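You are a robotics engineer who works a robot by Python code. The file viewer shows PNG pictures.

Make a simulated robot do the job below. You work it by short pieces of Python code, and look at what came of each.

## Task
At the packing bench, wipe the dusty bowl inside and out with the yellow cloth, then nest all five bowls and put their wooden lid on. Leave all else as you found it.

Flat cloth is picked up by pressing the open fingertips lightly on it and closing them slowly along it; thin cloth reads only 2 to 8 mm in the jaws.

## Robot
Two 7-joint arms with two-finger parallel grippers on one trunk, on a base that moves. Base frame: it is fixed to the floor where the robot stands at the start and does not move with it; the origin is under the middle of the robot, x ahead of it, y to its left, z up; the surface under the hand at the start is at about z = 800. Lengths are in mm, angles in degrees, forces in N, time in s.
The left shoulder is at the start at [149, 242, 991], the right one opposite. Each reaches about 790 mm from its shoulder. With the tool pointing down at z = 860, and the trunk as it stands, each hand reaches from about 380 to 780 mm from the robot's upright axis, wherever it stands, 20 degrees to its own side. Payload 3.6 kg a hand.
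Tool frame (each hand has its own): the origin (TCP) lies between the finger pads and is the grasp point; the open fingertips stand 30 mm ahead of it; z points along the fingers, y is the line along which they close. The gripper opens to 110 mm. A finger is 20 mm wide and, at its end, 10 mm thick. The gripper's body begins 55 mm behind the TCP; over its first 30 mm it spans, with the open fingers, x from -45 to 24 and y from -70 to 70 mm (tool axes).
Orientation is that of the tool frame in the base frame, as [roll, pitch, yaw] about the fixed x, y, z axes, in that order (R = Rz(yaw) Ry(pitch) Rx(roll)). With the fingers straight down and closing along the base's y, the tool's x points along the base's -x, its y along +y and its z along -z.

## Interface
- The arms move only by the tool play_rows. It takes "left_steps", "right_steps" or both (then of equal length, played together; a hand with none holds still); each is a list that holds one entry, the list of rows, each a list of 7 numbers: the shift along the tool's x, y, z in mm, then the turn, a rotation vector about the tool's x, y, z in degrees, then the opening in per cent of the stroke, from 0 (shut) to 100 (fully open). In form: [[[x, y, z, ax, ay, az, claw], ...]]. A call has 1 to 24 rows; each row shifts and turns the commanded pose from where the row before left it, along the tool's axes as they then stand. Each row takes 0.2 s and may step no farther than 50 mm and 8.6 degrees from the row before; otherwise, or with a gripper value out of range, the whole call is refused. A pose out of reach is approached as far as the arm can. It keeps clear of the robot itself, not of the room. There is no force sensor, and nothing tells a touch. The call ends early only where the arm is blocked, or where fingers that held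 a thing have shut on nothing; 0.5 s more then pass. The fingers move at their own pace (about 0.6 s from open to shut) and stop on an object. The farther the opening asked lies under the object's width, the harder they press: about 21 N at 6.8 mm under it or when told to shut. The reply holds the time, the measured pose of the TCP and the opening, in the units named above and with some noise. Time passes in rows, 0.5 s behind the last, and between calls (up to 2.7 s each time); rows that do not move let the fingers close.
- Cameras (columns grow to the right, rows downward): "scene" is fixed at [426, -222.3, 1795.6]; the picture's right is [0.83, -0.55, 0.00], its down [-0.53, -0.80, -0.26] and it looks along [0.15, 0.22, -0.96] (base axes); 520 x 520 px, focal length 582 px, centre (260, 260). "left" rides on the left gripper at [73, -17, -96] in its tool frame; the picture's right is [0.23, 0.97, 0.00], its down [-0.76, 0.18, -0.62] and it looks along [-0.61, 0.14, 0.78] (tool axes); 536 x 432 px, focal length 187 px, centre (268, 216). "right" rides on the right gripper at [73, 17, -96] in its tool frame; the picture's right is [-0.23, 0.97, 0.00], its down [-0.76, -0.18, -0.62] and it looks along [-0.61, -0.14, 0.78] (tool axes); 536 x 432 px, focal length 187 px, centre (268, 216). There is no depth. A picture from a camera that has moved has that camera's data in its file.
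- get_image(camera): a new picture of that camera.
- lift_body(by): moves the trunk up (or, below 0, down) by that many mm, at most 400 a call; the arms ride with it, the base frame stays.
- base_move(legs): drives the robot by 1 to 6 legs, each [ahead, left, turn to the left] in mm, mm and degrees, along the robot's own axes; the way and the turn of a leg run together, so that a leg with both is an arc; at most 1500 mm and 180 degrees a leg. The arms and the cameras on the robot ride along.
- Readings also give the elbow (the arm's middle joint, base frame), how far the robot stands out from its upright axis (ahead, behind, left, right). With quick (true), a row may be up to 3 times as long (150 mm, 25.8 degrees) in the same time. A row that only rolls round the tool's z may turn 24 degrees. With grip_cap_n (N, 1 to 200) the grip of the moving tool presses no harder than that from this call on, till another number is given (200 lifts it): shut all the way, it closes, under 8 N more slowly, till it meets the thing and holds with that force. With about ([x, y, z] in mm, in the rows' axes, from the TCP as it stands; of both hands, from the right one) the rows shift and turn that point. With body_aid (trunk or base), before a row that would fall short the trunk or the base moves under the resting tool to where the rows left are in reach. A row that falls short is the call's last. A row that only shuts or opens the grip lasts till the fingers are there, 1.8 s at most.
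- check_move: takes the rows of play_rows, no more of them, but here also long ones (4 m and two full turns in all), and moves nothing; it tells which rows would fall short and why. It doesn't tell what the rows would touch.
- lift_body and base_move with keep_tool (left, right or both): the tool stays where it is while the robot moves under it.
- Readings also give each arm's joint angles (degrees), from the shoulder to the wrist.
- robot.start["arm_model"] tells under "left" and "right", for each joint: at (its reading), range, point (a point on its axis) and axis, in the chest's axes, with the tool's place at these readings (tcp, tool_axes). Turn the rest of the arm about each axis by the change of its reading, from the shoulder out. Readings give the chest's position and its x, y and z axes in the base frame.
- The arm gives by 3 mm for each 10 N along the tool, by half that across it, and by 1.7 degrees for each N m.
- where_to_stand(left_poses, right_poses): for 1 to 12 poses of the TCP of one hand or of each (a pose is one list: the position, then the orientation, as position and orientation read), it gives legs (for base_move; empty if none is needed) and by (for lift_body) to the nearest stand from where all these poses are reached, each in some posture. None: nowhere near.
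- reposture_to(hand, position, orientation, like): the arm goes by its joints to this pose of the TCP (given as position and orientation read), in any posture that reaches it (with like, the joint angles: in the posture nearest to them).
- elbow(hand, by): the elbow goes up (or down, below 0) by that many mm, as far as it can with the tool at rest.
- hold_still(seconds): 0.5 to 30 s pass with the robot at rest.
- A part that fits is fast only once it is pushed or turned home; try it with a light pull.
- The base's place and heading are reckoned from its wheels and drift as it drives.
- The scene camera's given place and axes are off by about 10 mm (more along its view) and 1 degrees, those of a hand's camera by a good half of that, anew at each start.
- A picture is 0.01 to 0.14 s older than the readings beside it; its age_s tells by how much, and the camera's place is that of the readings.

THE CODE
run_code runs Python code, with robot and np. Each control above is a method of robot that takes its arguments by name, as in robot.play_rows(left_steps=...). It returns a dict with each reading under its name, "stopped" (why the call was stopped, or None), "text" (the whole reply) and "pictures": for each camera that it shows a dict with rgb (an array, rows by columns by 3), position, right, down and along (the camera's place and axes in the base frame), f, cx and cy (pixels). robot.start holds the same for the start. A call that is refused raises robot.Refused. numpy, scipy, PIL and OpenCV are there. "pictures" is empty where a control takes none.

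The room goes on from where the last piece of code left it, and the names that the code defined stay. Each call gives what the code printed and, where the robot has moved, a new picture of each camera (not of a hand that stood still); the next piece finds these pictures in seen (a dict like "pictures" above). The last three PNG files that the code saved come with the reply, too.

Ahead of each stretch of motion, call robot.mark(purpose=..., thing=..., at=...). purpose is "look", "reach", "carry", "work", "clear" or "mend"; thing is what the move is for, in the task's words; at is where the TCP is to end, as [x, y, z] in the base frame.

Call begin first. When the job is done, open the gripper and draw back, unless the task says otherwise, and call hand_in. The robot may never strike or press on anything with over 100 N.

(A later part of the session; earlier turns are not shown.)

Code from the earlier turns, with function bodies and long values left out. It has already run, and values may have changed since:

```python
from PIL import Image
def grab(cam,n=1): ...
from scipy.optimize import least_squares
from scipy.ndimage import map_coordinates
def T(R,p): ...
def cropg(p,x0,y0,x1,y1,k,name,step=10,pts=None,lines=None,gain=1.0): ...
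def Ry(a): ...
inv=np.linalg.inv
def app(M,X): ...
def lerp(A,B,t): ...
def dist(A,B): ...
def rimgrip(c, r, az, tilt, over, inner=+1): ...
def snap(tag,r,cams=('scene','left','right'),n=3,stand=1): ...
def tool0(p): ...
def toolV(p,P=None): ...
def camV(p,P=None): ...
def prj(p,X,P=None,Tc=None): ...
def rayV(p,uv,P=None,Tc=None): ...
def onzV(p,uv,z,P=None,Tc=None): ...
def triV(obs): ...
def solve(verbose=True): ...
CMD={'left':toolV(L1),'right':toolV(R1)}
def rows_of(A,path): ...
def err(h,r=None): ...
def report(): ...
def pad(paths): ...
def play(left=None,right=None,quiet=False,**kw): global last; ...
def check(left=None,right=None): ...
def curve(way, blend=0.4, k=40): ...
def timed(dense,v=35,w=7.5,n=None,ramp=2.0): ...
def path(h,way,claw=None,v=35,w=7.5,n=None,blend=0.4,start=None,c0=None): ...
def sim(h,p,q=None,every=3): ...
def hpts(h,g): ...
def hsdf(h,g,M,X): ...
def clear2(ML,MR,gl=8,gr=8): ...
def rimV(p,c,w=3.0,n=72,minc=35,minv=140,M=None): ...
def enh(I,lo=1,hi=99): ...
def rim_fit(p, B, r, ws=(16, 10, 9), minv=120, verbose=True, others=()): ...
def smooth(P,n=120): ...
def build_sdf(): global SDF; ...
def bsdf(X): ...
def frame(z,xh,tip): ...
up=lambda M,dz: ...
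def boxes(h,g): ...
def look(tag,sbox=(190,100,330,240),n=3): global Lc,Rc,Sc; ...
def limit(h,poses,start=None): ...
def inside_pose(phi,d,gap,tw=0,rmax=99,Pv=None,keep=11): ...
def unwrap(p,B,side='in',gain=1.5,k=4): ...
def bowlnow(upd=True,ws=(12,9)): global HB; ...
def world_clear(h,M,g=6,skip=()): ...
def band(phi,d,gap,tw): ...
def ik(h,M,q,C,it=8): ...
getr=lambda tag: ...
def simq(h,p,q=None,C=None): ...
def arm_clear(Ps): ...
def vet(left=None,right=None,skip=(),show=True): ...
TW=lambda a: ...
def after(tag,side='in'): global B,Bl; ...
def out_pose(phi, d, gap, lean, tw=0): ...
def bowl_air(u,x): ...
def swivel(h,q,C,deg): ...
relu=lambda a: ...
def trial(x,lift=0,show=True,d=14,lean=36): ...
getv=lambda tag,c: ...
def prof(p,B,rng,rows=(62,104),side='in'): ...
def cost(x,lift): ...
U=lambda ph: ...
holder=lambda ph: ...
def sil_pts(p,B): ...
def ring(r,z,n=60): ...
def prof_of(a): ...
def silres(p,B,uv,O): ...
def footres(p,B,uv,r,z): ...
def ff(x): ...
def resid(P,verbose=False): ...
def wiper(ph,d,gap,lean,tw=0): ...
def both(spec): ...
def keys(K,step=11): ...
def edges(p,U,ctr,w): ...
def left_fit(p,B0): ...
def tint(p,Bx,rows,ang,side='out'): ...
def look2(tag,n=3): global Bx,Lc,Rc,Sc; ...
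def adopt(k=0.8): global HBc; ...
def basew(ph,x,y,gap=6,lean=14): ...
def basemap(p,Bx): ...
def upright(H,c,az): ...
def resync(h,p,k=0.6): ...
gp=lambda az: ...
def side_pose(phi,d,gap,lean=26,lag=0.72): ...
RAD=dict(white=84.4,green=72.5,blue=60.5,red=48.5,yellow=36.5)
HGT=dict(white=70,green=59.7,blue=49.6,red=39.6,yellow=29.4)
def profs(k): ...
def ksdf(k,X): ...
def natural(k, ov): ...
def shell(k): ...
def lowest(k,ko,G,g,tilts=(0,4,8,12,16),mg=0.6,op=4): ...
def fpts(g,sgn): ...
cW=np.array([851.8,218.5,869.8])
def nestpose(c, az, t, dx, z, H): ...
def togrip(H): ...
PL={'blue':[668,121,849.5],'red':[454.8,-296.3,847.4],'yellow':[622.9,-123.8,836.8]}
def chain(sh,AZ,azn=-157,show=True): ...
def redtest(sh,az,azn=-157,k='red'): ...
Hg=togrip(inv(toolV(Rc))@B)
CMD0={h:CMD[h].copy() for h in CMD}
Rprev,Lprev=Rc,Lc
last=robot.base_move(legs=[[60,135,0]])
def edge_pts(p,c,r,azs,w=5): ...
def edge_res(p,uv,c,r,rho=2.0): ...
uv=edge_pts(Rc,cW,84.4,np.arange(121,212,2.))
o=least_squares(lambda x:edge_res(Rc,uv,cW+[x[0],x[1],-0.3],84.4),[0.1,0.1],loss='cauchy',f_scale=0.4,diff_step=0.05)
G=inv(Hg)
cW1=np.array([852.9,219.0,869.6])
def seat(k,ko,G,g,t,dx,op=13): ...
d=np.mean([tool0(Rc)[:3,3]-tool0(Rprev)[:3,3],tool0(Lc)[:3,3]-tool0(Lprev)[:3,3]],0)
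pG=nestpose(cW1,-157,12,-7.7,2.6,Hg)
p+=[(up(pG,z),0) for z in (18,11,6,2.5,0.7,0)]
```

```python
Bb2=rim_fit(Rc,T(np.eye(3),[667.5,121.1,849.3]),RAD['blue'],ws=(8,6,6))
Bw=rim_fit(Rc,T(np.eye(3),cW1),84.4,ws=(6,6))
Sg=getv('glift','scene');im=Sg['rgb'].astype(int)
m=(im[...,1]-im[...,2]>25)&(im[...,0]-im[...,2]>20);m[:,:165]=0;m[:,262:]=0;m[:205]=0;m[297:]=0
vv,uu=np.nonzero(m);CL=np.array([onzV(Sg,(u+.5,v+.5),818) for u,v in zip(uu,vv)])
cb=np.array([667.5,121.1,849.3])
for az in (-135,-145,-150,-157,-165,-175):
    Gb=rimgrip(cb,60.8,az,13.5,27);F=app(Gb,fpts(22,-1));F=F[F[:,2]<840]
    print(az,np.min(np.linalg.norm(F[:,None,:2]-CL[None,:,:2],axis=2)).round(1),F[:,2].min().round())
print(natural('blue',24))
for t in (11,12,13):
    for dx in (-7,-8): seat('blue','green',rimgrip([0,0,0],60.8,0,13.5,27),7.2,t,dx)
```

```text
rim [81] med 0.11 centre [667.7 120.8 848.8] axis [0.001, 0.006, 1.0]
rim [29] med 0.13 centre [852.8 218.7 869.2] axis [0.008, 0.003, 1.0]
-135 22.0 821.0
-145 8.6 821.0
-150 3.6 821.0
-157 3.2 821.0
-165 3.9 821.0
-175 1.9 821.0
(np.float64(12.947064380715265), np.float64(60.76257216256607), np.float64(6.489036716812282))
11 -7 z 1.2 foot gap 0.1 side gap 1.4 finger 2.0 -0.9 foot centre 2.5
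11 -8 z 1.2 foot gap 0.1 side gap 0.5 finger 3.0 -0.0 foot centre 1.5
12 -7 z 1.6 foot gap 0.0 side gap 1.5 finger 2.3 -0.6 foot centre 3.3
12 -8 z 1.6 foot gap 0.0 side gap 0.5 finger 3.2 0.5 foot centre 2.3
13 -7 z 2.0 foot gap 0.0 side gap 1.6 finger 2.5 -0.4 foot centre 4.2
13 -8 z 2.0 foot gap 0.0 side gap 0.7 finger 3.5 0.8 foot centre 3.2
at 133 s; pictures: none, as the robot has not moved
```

```python
def release(P,az,rise,cl=12):
    er=np.array([np.cos(np.radians(az)),np.sin(np.radians(az)),0])
    def at(o,z):
        M=P.copy();M[:3,3]+=er*o+[0,0,z];return M
    return [(at(-1.2,0),cl),(at(-2.2,0.3),cl),(at(-2.2,rise*0.2),cl),(at(-1.5,rise*0.6),cl),(at(0,rise),cl),(at(5,rise+3),cl),(at(10,rise+7),cl)],at
rel,at=release(pG,-157,17)
gB=rimgrip([667.6,121,849.4],60.8,-138,13.5,27)
preB=gB@T(np.eye(3),[0,0,-72])
p2=path('right',[at(22,42),preB,gB],claw=12,v=30,start=rel[-1][0])
p2=[(M,12 if i<2 else 21) for i,(M,c) in enumerate(p2)]
for M,c in rel+p2:
    F=np.vstack([app(M,fpts(c*1.1,s)) for s in (1,-1)])
    print(M[:3,3].round(1),c,round(ksdf('white',F-cW1).min(),1),round(ksdf('blue',F-cb).min(),1))
if vet(right=rel+p2,skip=('green','white')):
    robot.mark(purpose='clear',thing='green bowl',at=[float(v) for v in rel[-1][0][:3,3].round()])
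    if play(right=rel+p2[:2]):
        look('grel',sbox=(240,10,400,170))
        cropg(Rc,0,0,536,432,2.4,'a.png',20)
```

```text
[796.4 195.  883.4] 12 1.6 68.9
[797.3 195.4 883.7] 12 2.6 70.0
[797.3 195.4 886.8] 12 3.2 70.6
[796.7 195.1 893.6] 12 3.8 71.1
[795.3 194.5 900.4] 12 3.6 71.4
[790.7 192.6 903.4] 12 4.0 67.7
[786.1 190.6 907.4] 12 8.1 64.7
[780.9 188.4 915.8] 12 16.7 64.1
[765.7 178.9 922.6] 12 24.4 55.8
[740.8 161.6 924.2] 21 31.7 44.1
[716.1 144.1 924.3] 21 53.5 46.2
[691.3 126.6 923.8] 21 79.7 49.1
[666.6 109.1 923.2] 21 107.4 50.0
[642.   91.8 920.3] 21 135.1 38.2
[618.9  75.7 909.9] 21 160.4 31.1
[616.6  75.1 881.8] 21 161.5 9.6
[620.1  78.3 862.1] 21 158.1 8.1
[621.9  79.8 852.3] 21 156.0 8.0
rows 18 hand-hand (np.float64(184.3), 'body', 'cam', 10)
right ik 0.0 margins [55. 31. 28. 16. 35. 77. 87.] arm 145 white hand (90.8, 'bench', 'body') end elbow [ 505. -201. 1154.]
left [ 539.7  436.1 1009. ] open 66.1 err [-0.3  1.  -0.5] [-0.1  0.1  0. ] q [ 109.   57.  -87.  136.  136. -102.   95.] elb [ 462.  745. 1175.]
right [765.3 178.5 923.6] open 13.0 err [-0.3 -0.1  1. ] [0.1 0.2 0.1] q [ 109.   16. -110.   76. -103.   86.  -80.] elb [ 582.  -49. 1184.]
t 135.5 chest [255.9, 254.9, 1148.7] stopped None
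at 135 s; pictures: scene, right, b.png, c.png, a.png
```

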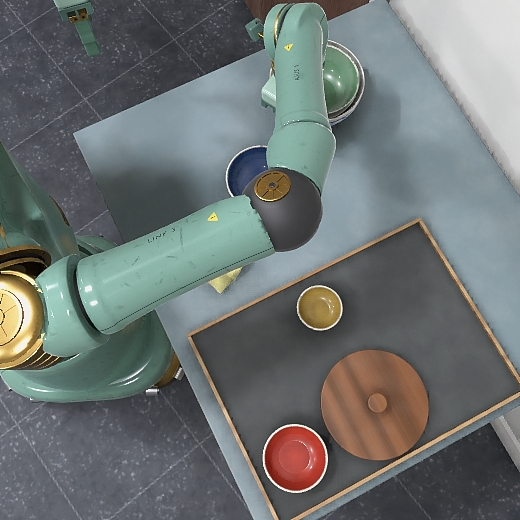

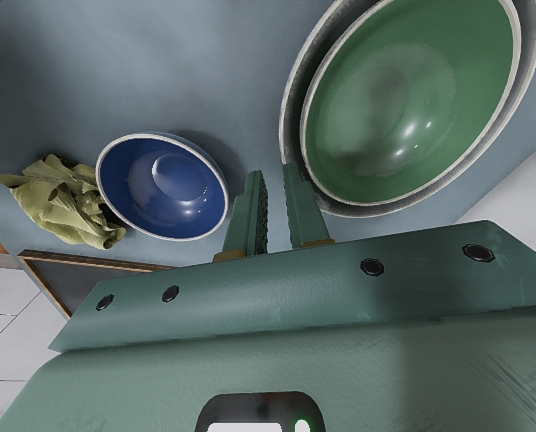

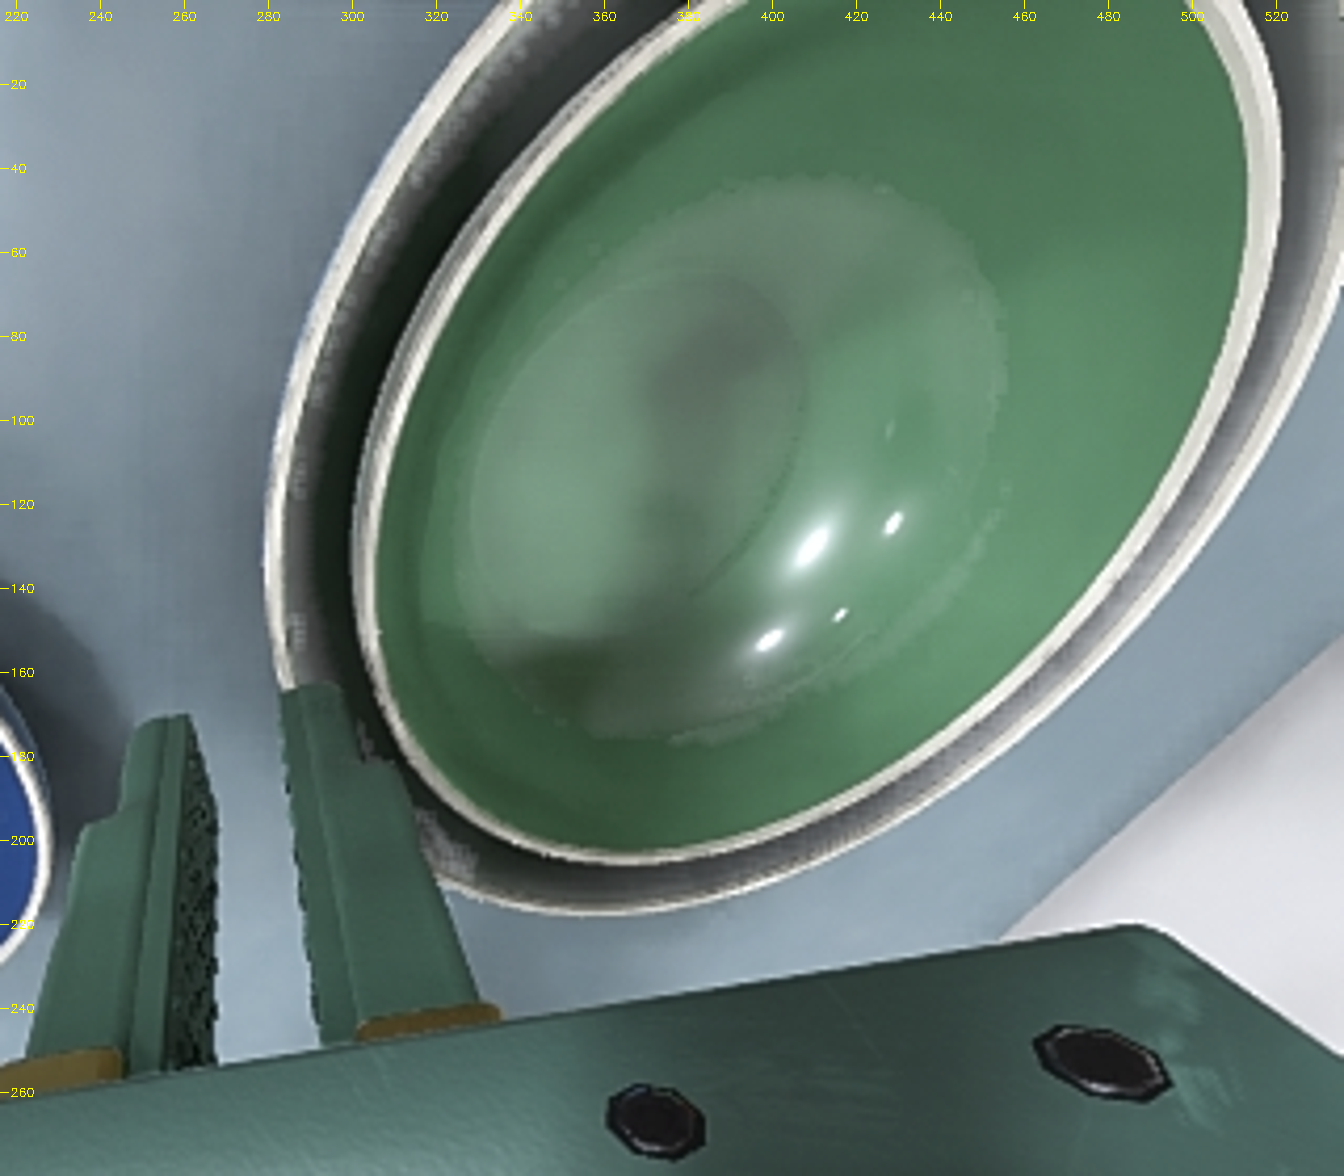

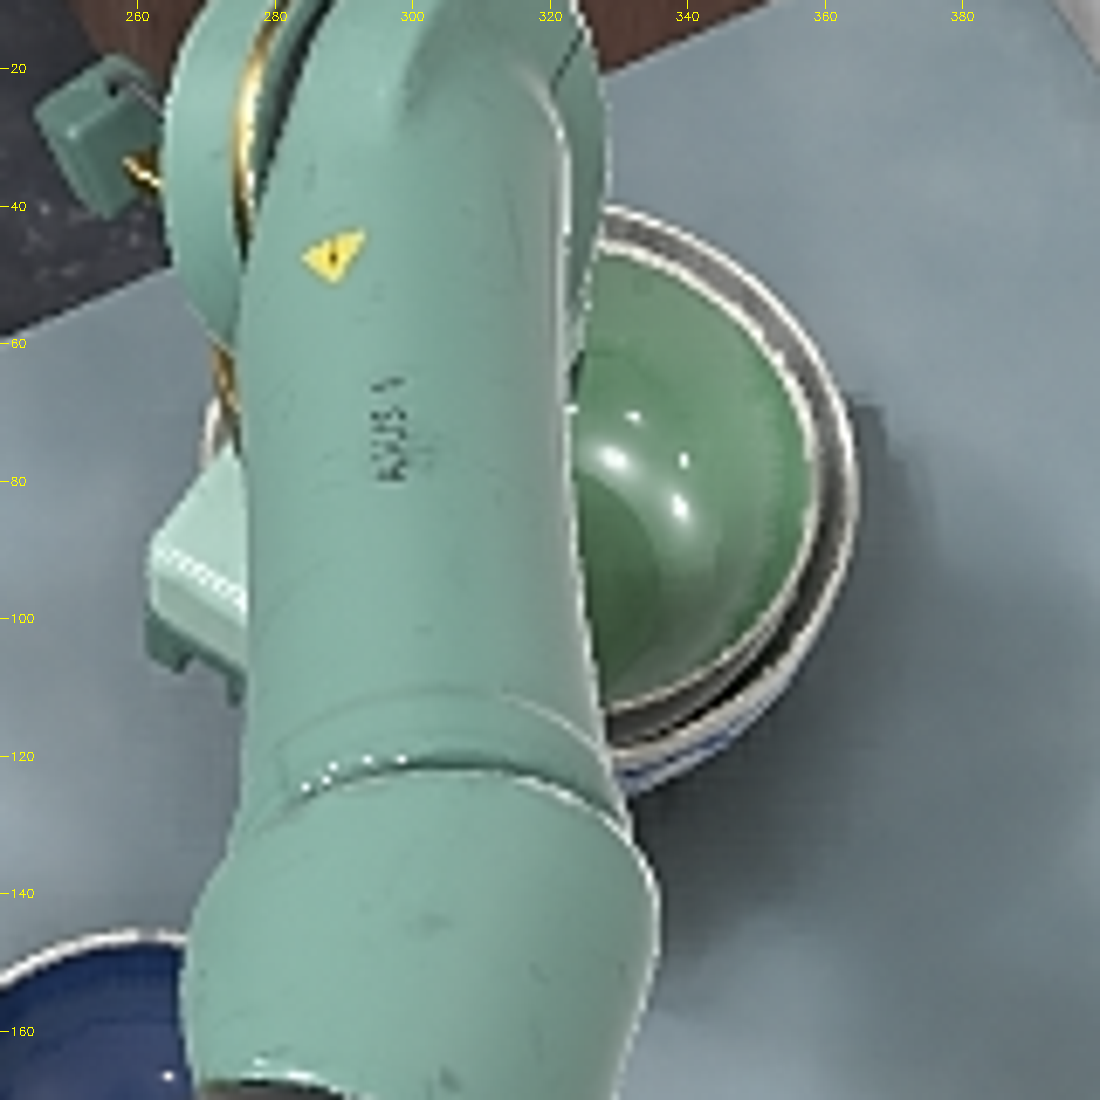

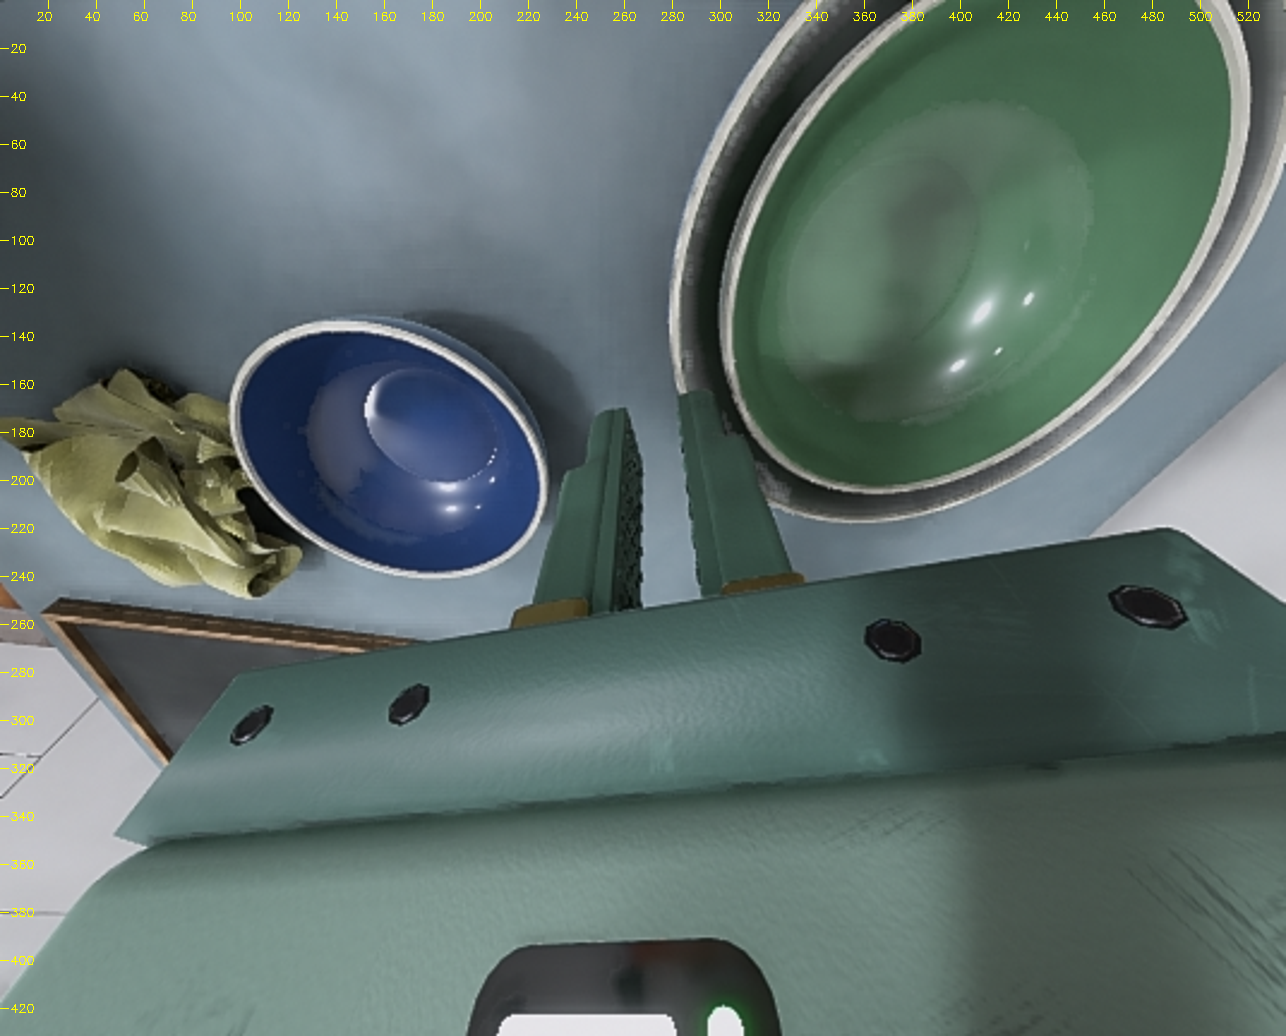

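```python
Bw=rim_fit(Rc,T(np.eye(3),cW1),84.4,ws=(6,5,5))
Bgn=rim_fit(Rc,T(np.eye(3),cW1+[-2,-1,-4.4]),RAD['green'],ws=(7,6,5,5))
Bb3=rim_fit(Rc,T(np.eye(3),cb),RAD['blue'],ws=(8,6,6))
gB=rimgrip([667.6,121,849.3],60.8,-138,13.5,27)
preB=gB@T(np.eye(3),[0,0,-72])
p=path('right',[preB,gB],claw=21,v=28)
print([round(ksdf('blue',np.vstack([app(M,fpts(c*1.1,s)) for s in (1,-1)])-cb).min(),1) for M,c in p])
if vet(right=p,skip=('green',)):
    robot.mark(purpose='reach',thing='blue bowl',at=[float(v) for v in gB[:3,3].round()])
    if play(right=p):
        look('bpre',sbox=(180,120,340,280))
        Bb=rim_fit(Rc,T(np.eye(3),cb),RAD['blue'])
        print(np.round(inv(toolV(Rc))@Bb,2)[:3,3],np.round(inv(gB)@T(np.eye(3),[667.6,121,849.3]),2)[:3,3])
        cropg(Rc,0,0,536,432,2.4,'a.png',20)
```

```text
rim [51] med 0.08 centre [852.1 219.1 868.8] axis [0.004, 0.009, 1.0]
rim [75] med 0.12 centre [857.9 220.5 864.7] axis [0.013, 0.0, 1.0]
rim [90] med 0.08 centre [667.6 121.1 848.6] axis [-0.001, 0.004, 1.0]
[np.float64(48.1), np.float64(42.8), np.float64(43.3), np.float64(46.3), np.float64(52.3), np.float64(43.2), np.float64(35.9), np.float64(27.9), np.float64(8.2), np.float64(8.1), np.float64(8.0)]
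rows 11 hand-hand (np.float64(184.7), 'body', 'cam', 2)
right ik 0.0 margins [55. 41. 28. 15. 35. 79. 94.] arm 167 bench hand (21.9, 'white', 'f+') end elbow [ 505. -201. 1154.]
left [ 539.5  435.6 1009.3] open 66.1 err [-0.5  0.5 -0.2] [-0.   0.1  0. ] q [ 109.   57.  -87.  136.  136. -102.   95.] elb [ 465.  744. 1173.]
right [621.1  78.  854.5] open 23.2 err [-0.6 -1.4  2.2] [ 0.1  0.2 -0.3] q [ 106.   48. -118.  124. -129.   67.  -68.] elb [ 503. -202. 1153.]
t 138.0 chest [255.7, 254.4, 1148.8] stopped None
rim [79] med 0.09 centre [668.1 120.4 849.6] axis [0.005, 0.002, 1.0]
[ 0.6 60.1 19.4] [-0.  59.1 17.2]
at 138 s; pictures: scene, right, b.png, c.png, a.png
```

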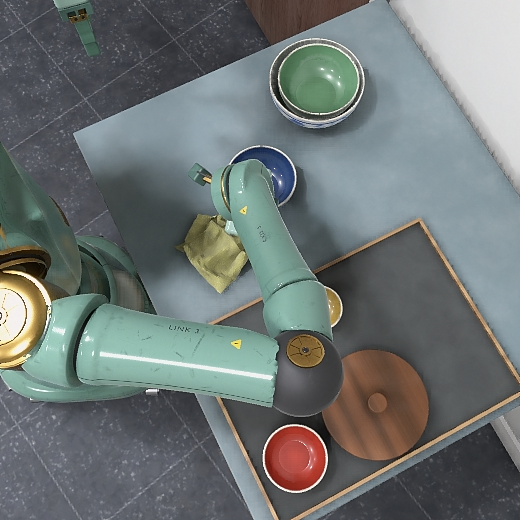

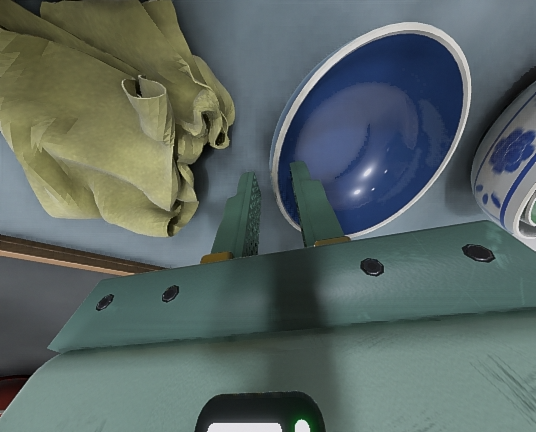

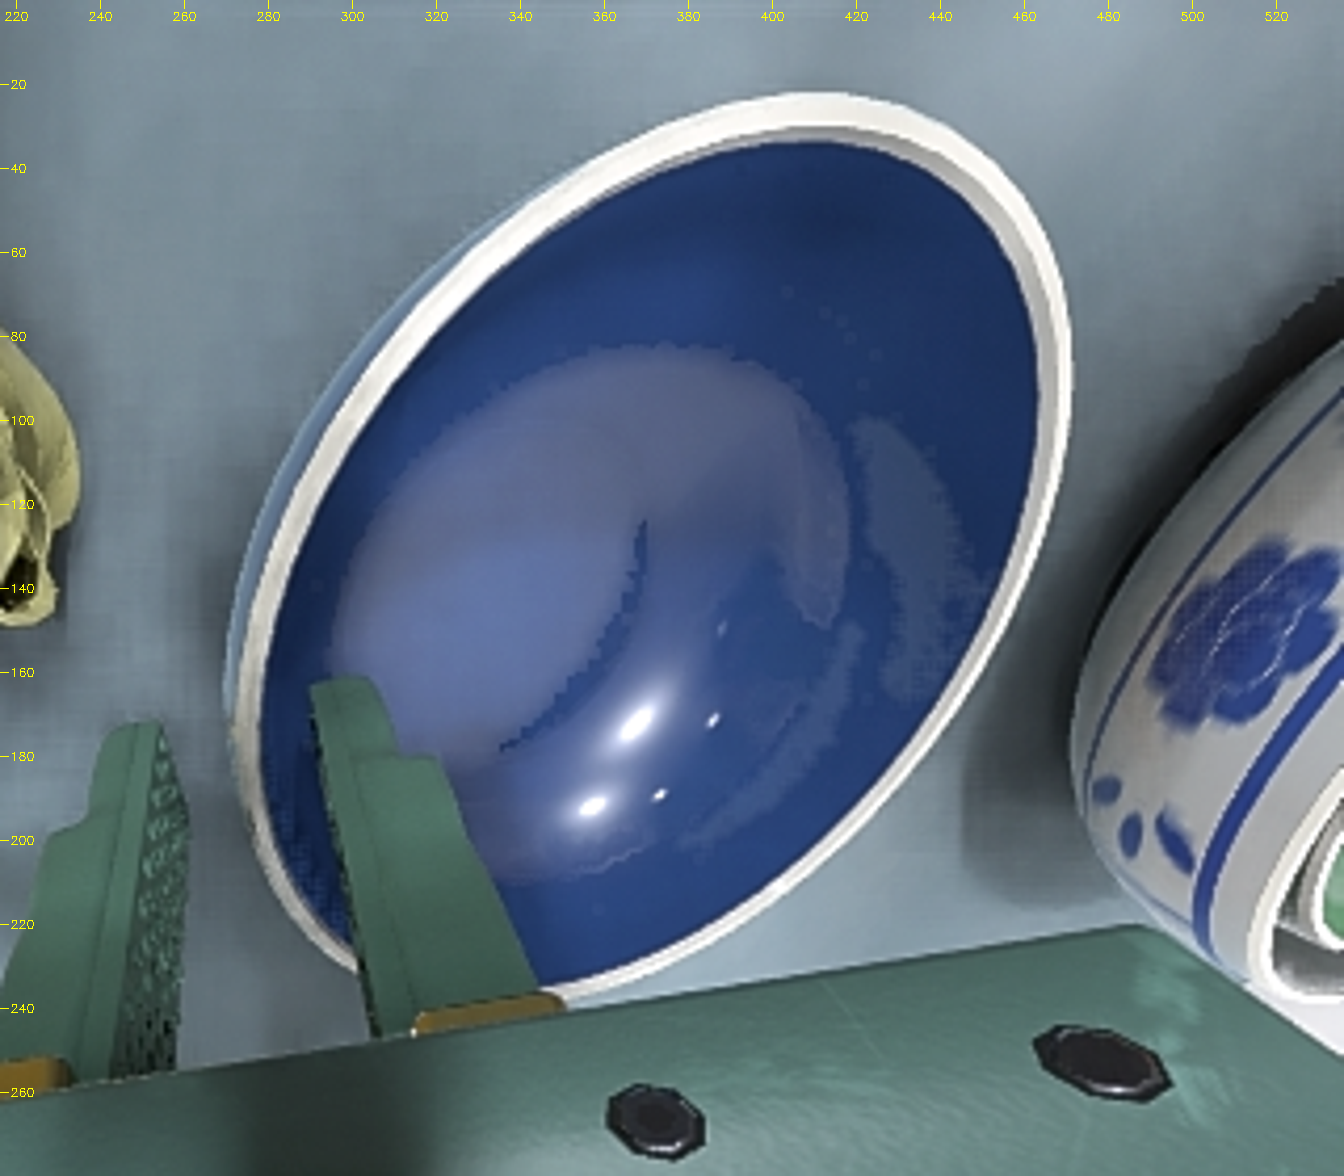

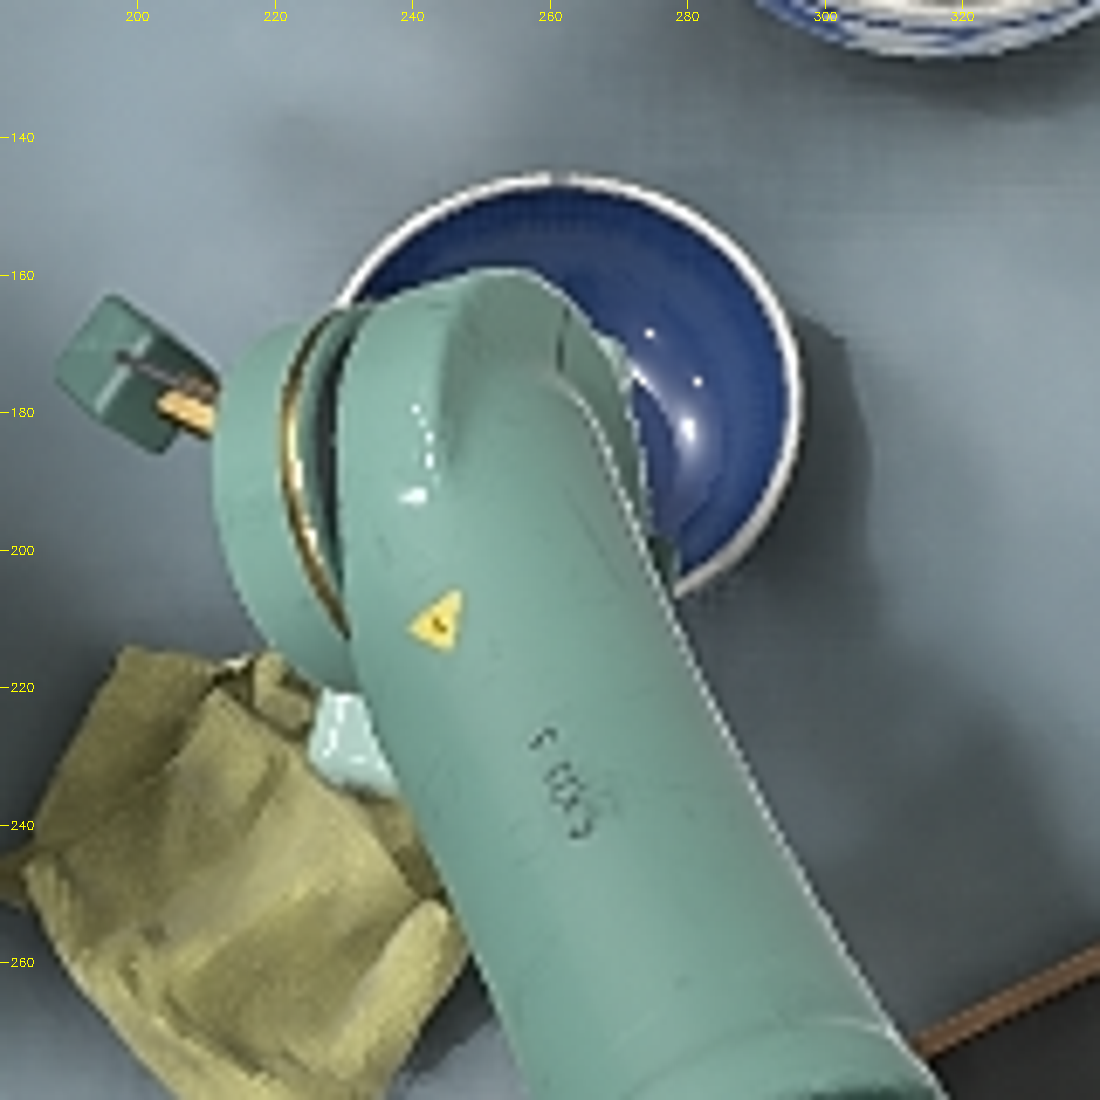

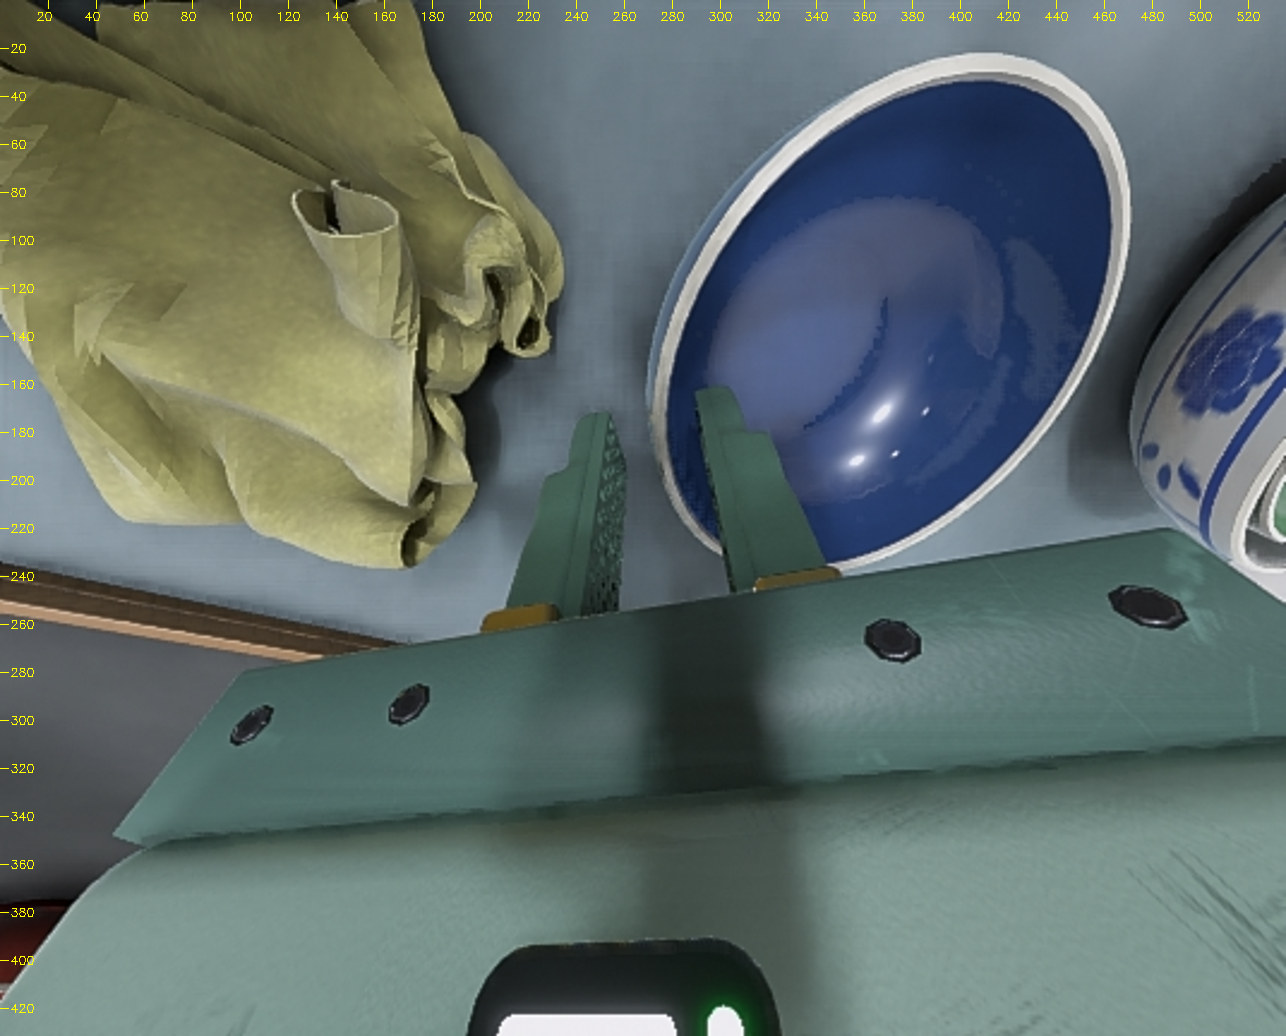

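```python
gB2=CMD['right']@T(np.eye(3),[0.6,0.9,2.2])
cG1=np.array([858.2,220.4,864.9]);cW1=np.array([852.4,219.0,869.3])
Hb0=inv(rimgrip([0,0,0],60.8,0,13.5,27))
azB=-162
pB=nestpose(cG1,azB,12,-7.5,1.6,Hb0)
hov=up(pB,48)
p=path('right',[up(gB2,118),up(pB,86),hov],claw=0,v=28,start=gB2)
for M,c in p:
    Y=app(M@Hb0,shell('blue'));print(M[:3,3].round(),'low',Y[:,2].min().round(),round(ksdf('white',Y-cW1).min(),1),round(ksdf('green',Y-cG1).min(),1))
okb=vet(right=[(gB2,0)]+p,skip=('green','white'))
if okb:
    robot.mark(purpose='reach',thing='blue bowl',at=[float(v) for v in gB2[:3,3].round()])
    play(right=[(gB2,12),(gB2,0)])
    Rc=snap('bgrip',last,cams=('right',))['right']
    Bb=rim_fit(Rc,Bb,RAD['blue'])
    Hb=togrip(inv(toolV(Rc))@Bb);print(np.round(inv(Hb)[:3,3],1),np.degrees(np.arcsin(inv(Hb)[:2,2])))
```

```text
[623.  81. 859.] low 807.0 59.4 76.7
[623.  81. 877.] low 824.0 58.9 76.8
[623.  81. 903.] low 851.0 62.6 80.8
[623.  82. 930.] low 877.0 70.3 88.1
[635.  89. 952.] low 898.0 69.3 86.0
[655. 103. 963.] low 907.0 58.8 73.8
[677. 117. 967.] low 909.0 45.6 59.5
[699. 132. 968.] low 908.0 36.8 44.7
[721. 146. 968.] low 905.0 36.1 39.1
[743. 161. 968.] low 903.0 36.7 38.9
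[765. 175. 967.] low 900.0 39.0 39.5
[787. 190. 965.] low 896.0 46.2 41.8
[808. 204. 956.] low 885.0 36.7 36.4
[809. 204. 939.] low 868.0 23.9 22.4
[809. 204. 930.] low 859.0 18.9 16.5
rows 16 hand-hand (np.float64(185.0), 'body', 'cam', 9)
right ik 0.0 margins [51. 27. 29. 17. 35. 70. 82.] arm 165 bench hand (88.8, 'bench', 'body') end elbow [ 588.   17. 1172.]
left [ 540.5  434.9 1010.3] open 66.1 err [-0.5 -0.4  0.8] [-0.1  0.1  0. ] q [ 109.   57.  -87.  136.  136. -102.   95.] elb [ 465.  744. 1173.]
right [620.   80.7 853.9] open 2.3 err [-2.5 -0.8  4.1] [0.  0.  0.2] q [ 106.   48. -118.  124. -129.   67.  -69.] elb [ 506. -202. 1155.]
t 138.5 chest [253.3, 253.3, 1149.7] stopped None
rim [75] med 0.09 centre [664.2 119.1 849.9] axis [-0.011, -0.008, 1.0]
[59.2  0.   5.7] [-12.7  -0.2]
at 139 s; pictures: scene, right
```

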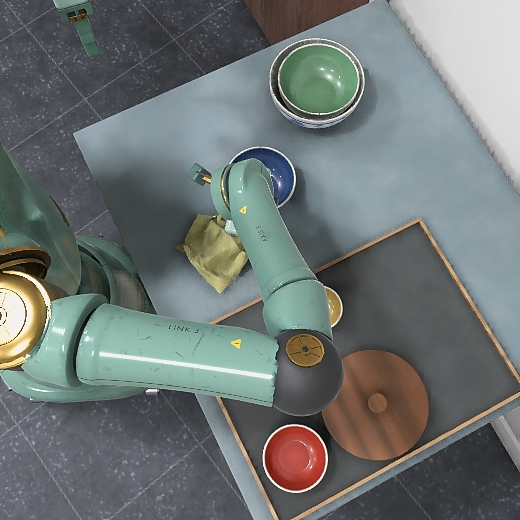

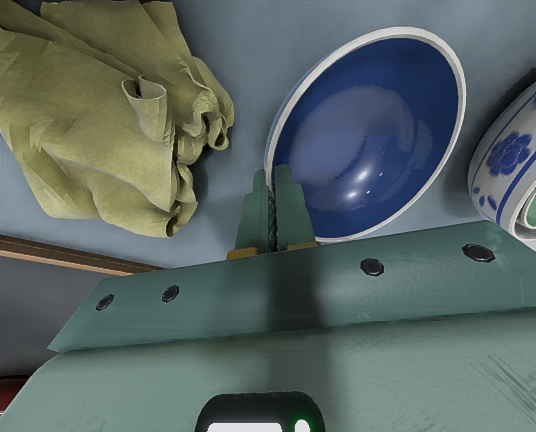

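```python
print(last['text'])
r=robot.get_image(camera='right');print(r['text'])
Rn=grab('right',3)
A=cropg(getv('bpre','right'),200,120,360,270,5,None,10,gain=1.3);Bm=cropg(Rc,200,120,360,270,5,None,10,gain=1.3);Cm=cropg(Rn,200,120,360,270,5,None,10,gain=1.3);Dm=cropg(getv('glift','right'),200,120,360,270,5,None,10,gain=1.3)
Image.fromarray(np.vstack([np.hstack([A,Bm]),np.hstack([Cm,Dm])])).save('a.png')
print(getv('bpre','right')['position'],Rc['position'],Rn['position'])
```

```text
t: 138.5
left_position: [540.5, 434.9, 1010.3]
left_orientation: [-169.9, -0.1, 165.0]
left_opening: 66.1
left_joint angles: [108.6, 57.3, -87.1, 135.6, 136.2, -102.0, 95.1]
left_elbow: [465.3, 744.4, 1173.4]
right_position: [620.0, 80.7, 853.9]
right_orientation: [166.5, 0.0, 132.2]
right_opening: 2.3
right_joint angles: [105.8, 48.2, -118.3, 124.1, -128.7, 67.0, -68.8]
right_elbow: [506.5, -202.0, 1154.6]
right joints allow a turn about the tool's z of: [280.0, -120.0]
trunk travel left (down, up): [-263.0, 500.0]
robot x, y, heading: [188.5, 254.4, 0.1]
stands out: [479.0, 288.0, 551.0, 530.0]
chest position: [253.3, 253.3, 1149.7]
chest axes: [[0.9831, 0.0041, -0.183], [-0.0042, 1.0, 0.0], [0.183, 0.0008, 0.9831]]
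taken
[569.  128.3 951.8] [567.3 128.3 952.5] [567.3 128.3 952.5]
at 139 s; pictures: a.png
```

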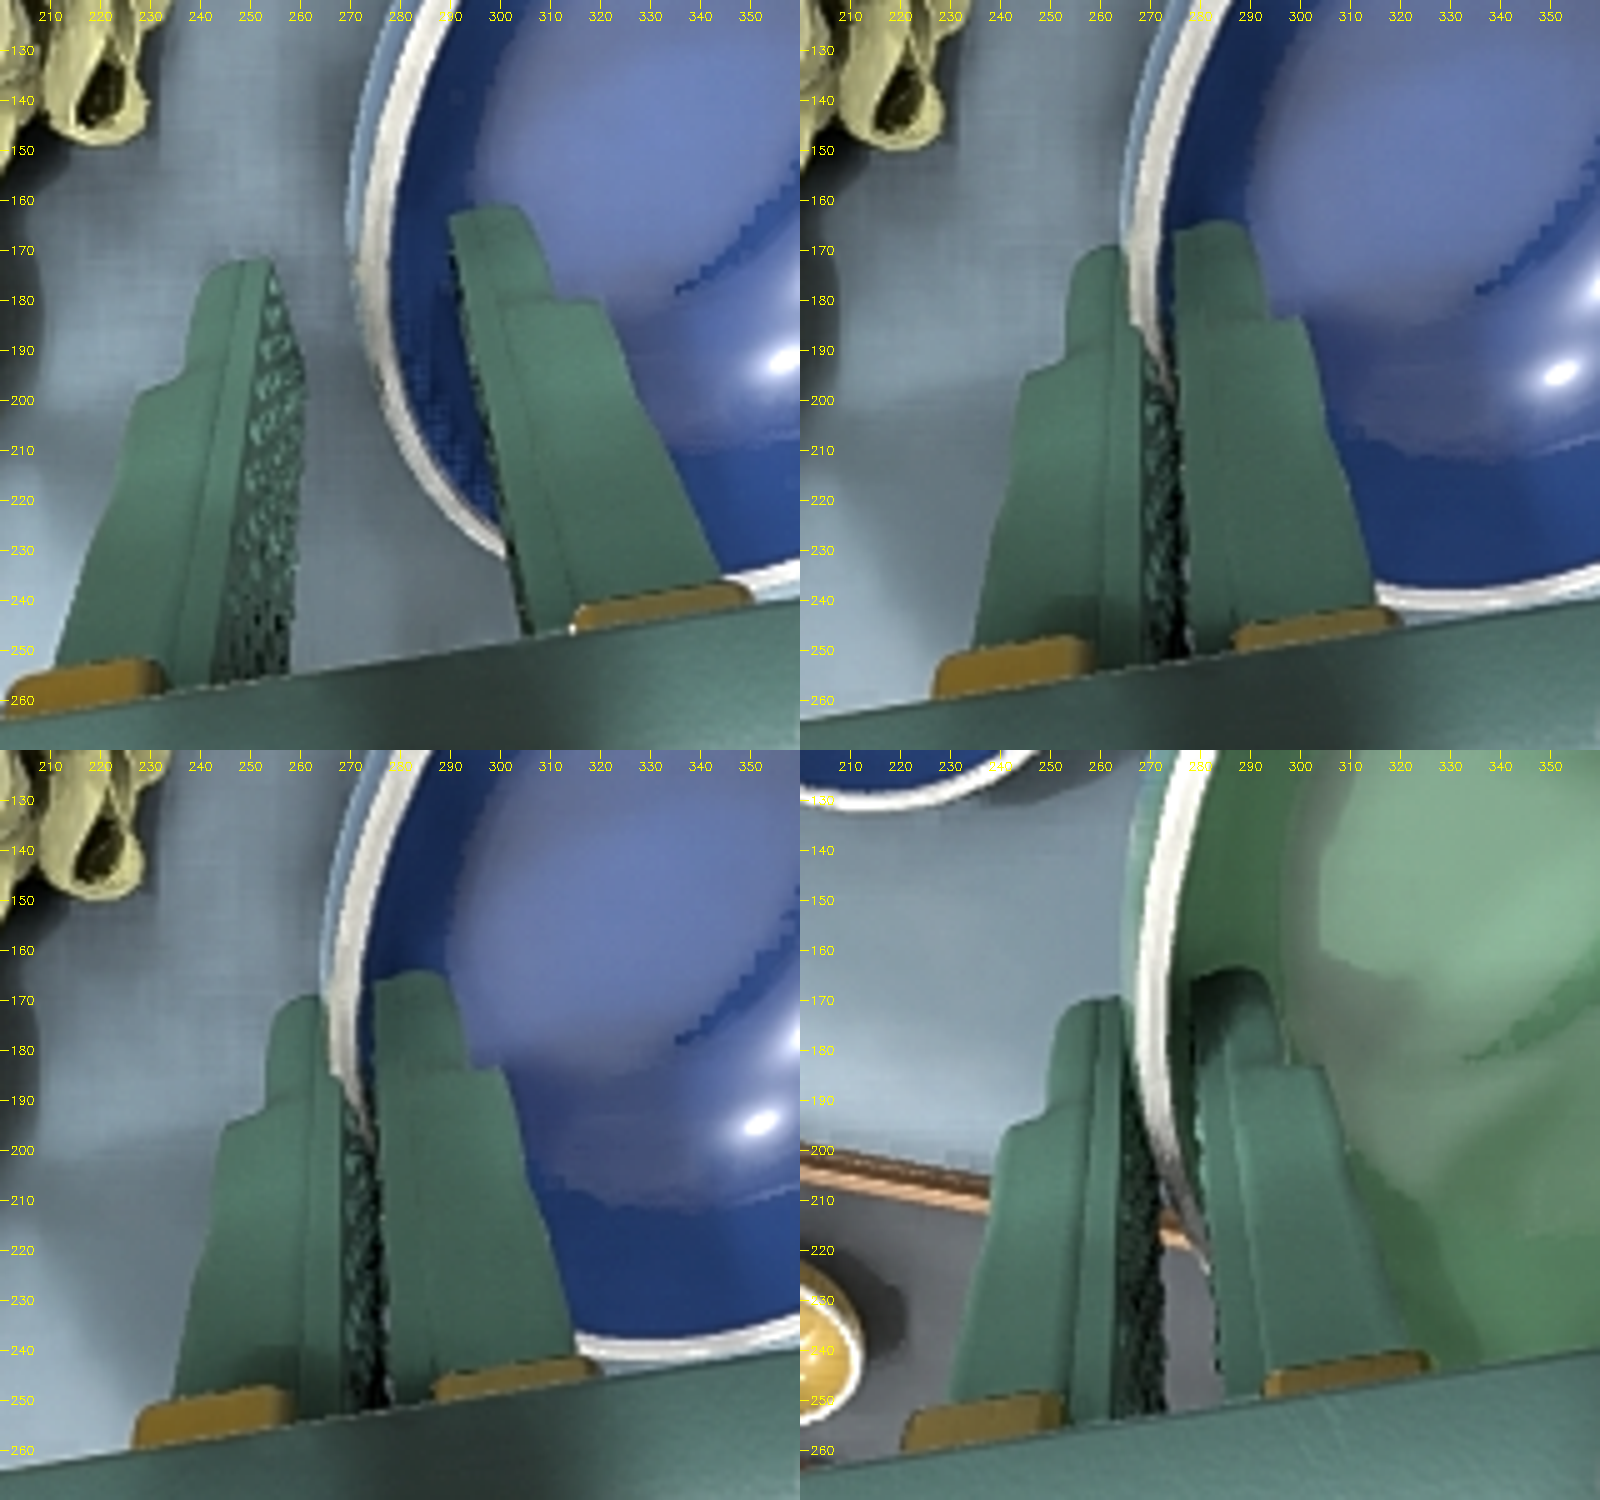

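```python
robot.mark(purpose='carry',thing='blue bowl',at=[float(v) for v in pB[:3,3].round()])
play(right=[(up(gB2,z),0) for z in (4,12,24)])
look('blift',sbox=(180,120,340,280))
B=rim_fit(Rc,toolV(Rc)@Hb,RAD['blue'])
Hb=togrip(inv(toolV(Rc))@B);print(np.round(inv(Hb)[:3,3],1),np.degrees(np.arcsin(inv(Hb)[:2,2])))
cropg(Rc,200,120,360,270,6,'a.png',10,gain=1.3);
```

```text
left [ 540.9  435.  1010.1] open 66.1 err [ 0.2 -0.3  0.5] [-0.1  0.1  0. ] q [ 109.   57.  -87.  136.  136. -102.   95.] elb [ 464.  744. 1175.]
right [621.6  80.4 876. ] open 2.3 err [-1.1 -0.8  1.8] [-0.1  0.3  0.1] q [ 109.   49. -117.  125. -126.   70.  -70.] elb [ 501. -203. 1166.]
t 139.6 chest [255.0, 253.5, 1149.5] stopped None
rim [75] med 0.13 centre [665.9 119.8 870.2] axis [-0.001, 0.004, 1.0]
[59.5  0.1  5.5] [-13.4  -0.4]
at 140 s; pictures: scene, right, b.png, c.png, a.png
```

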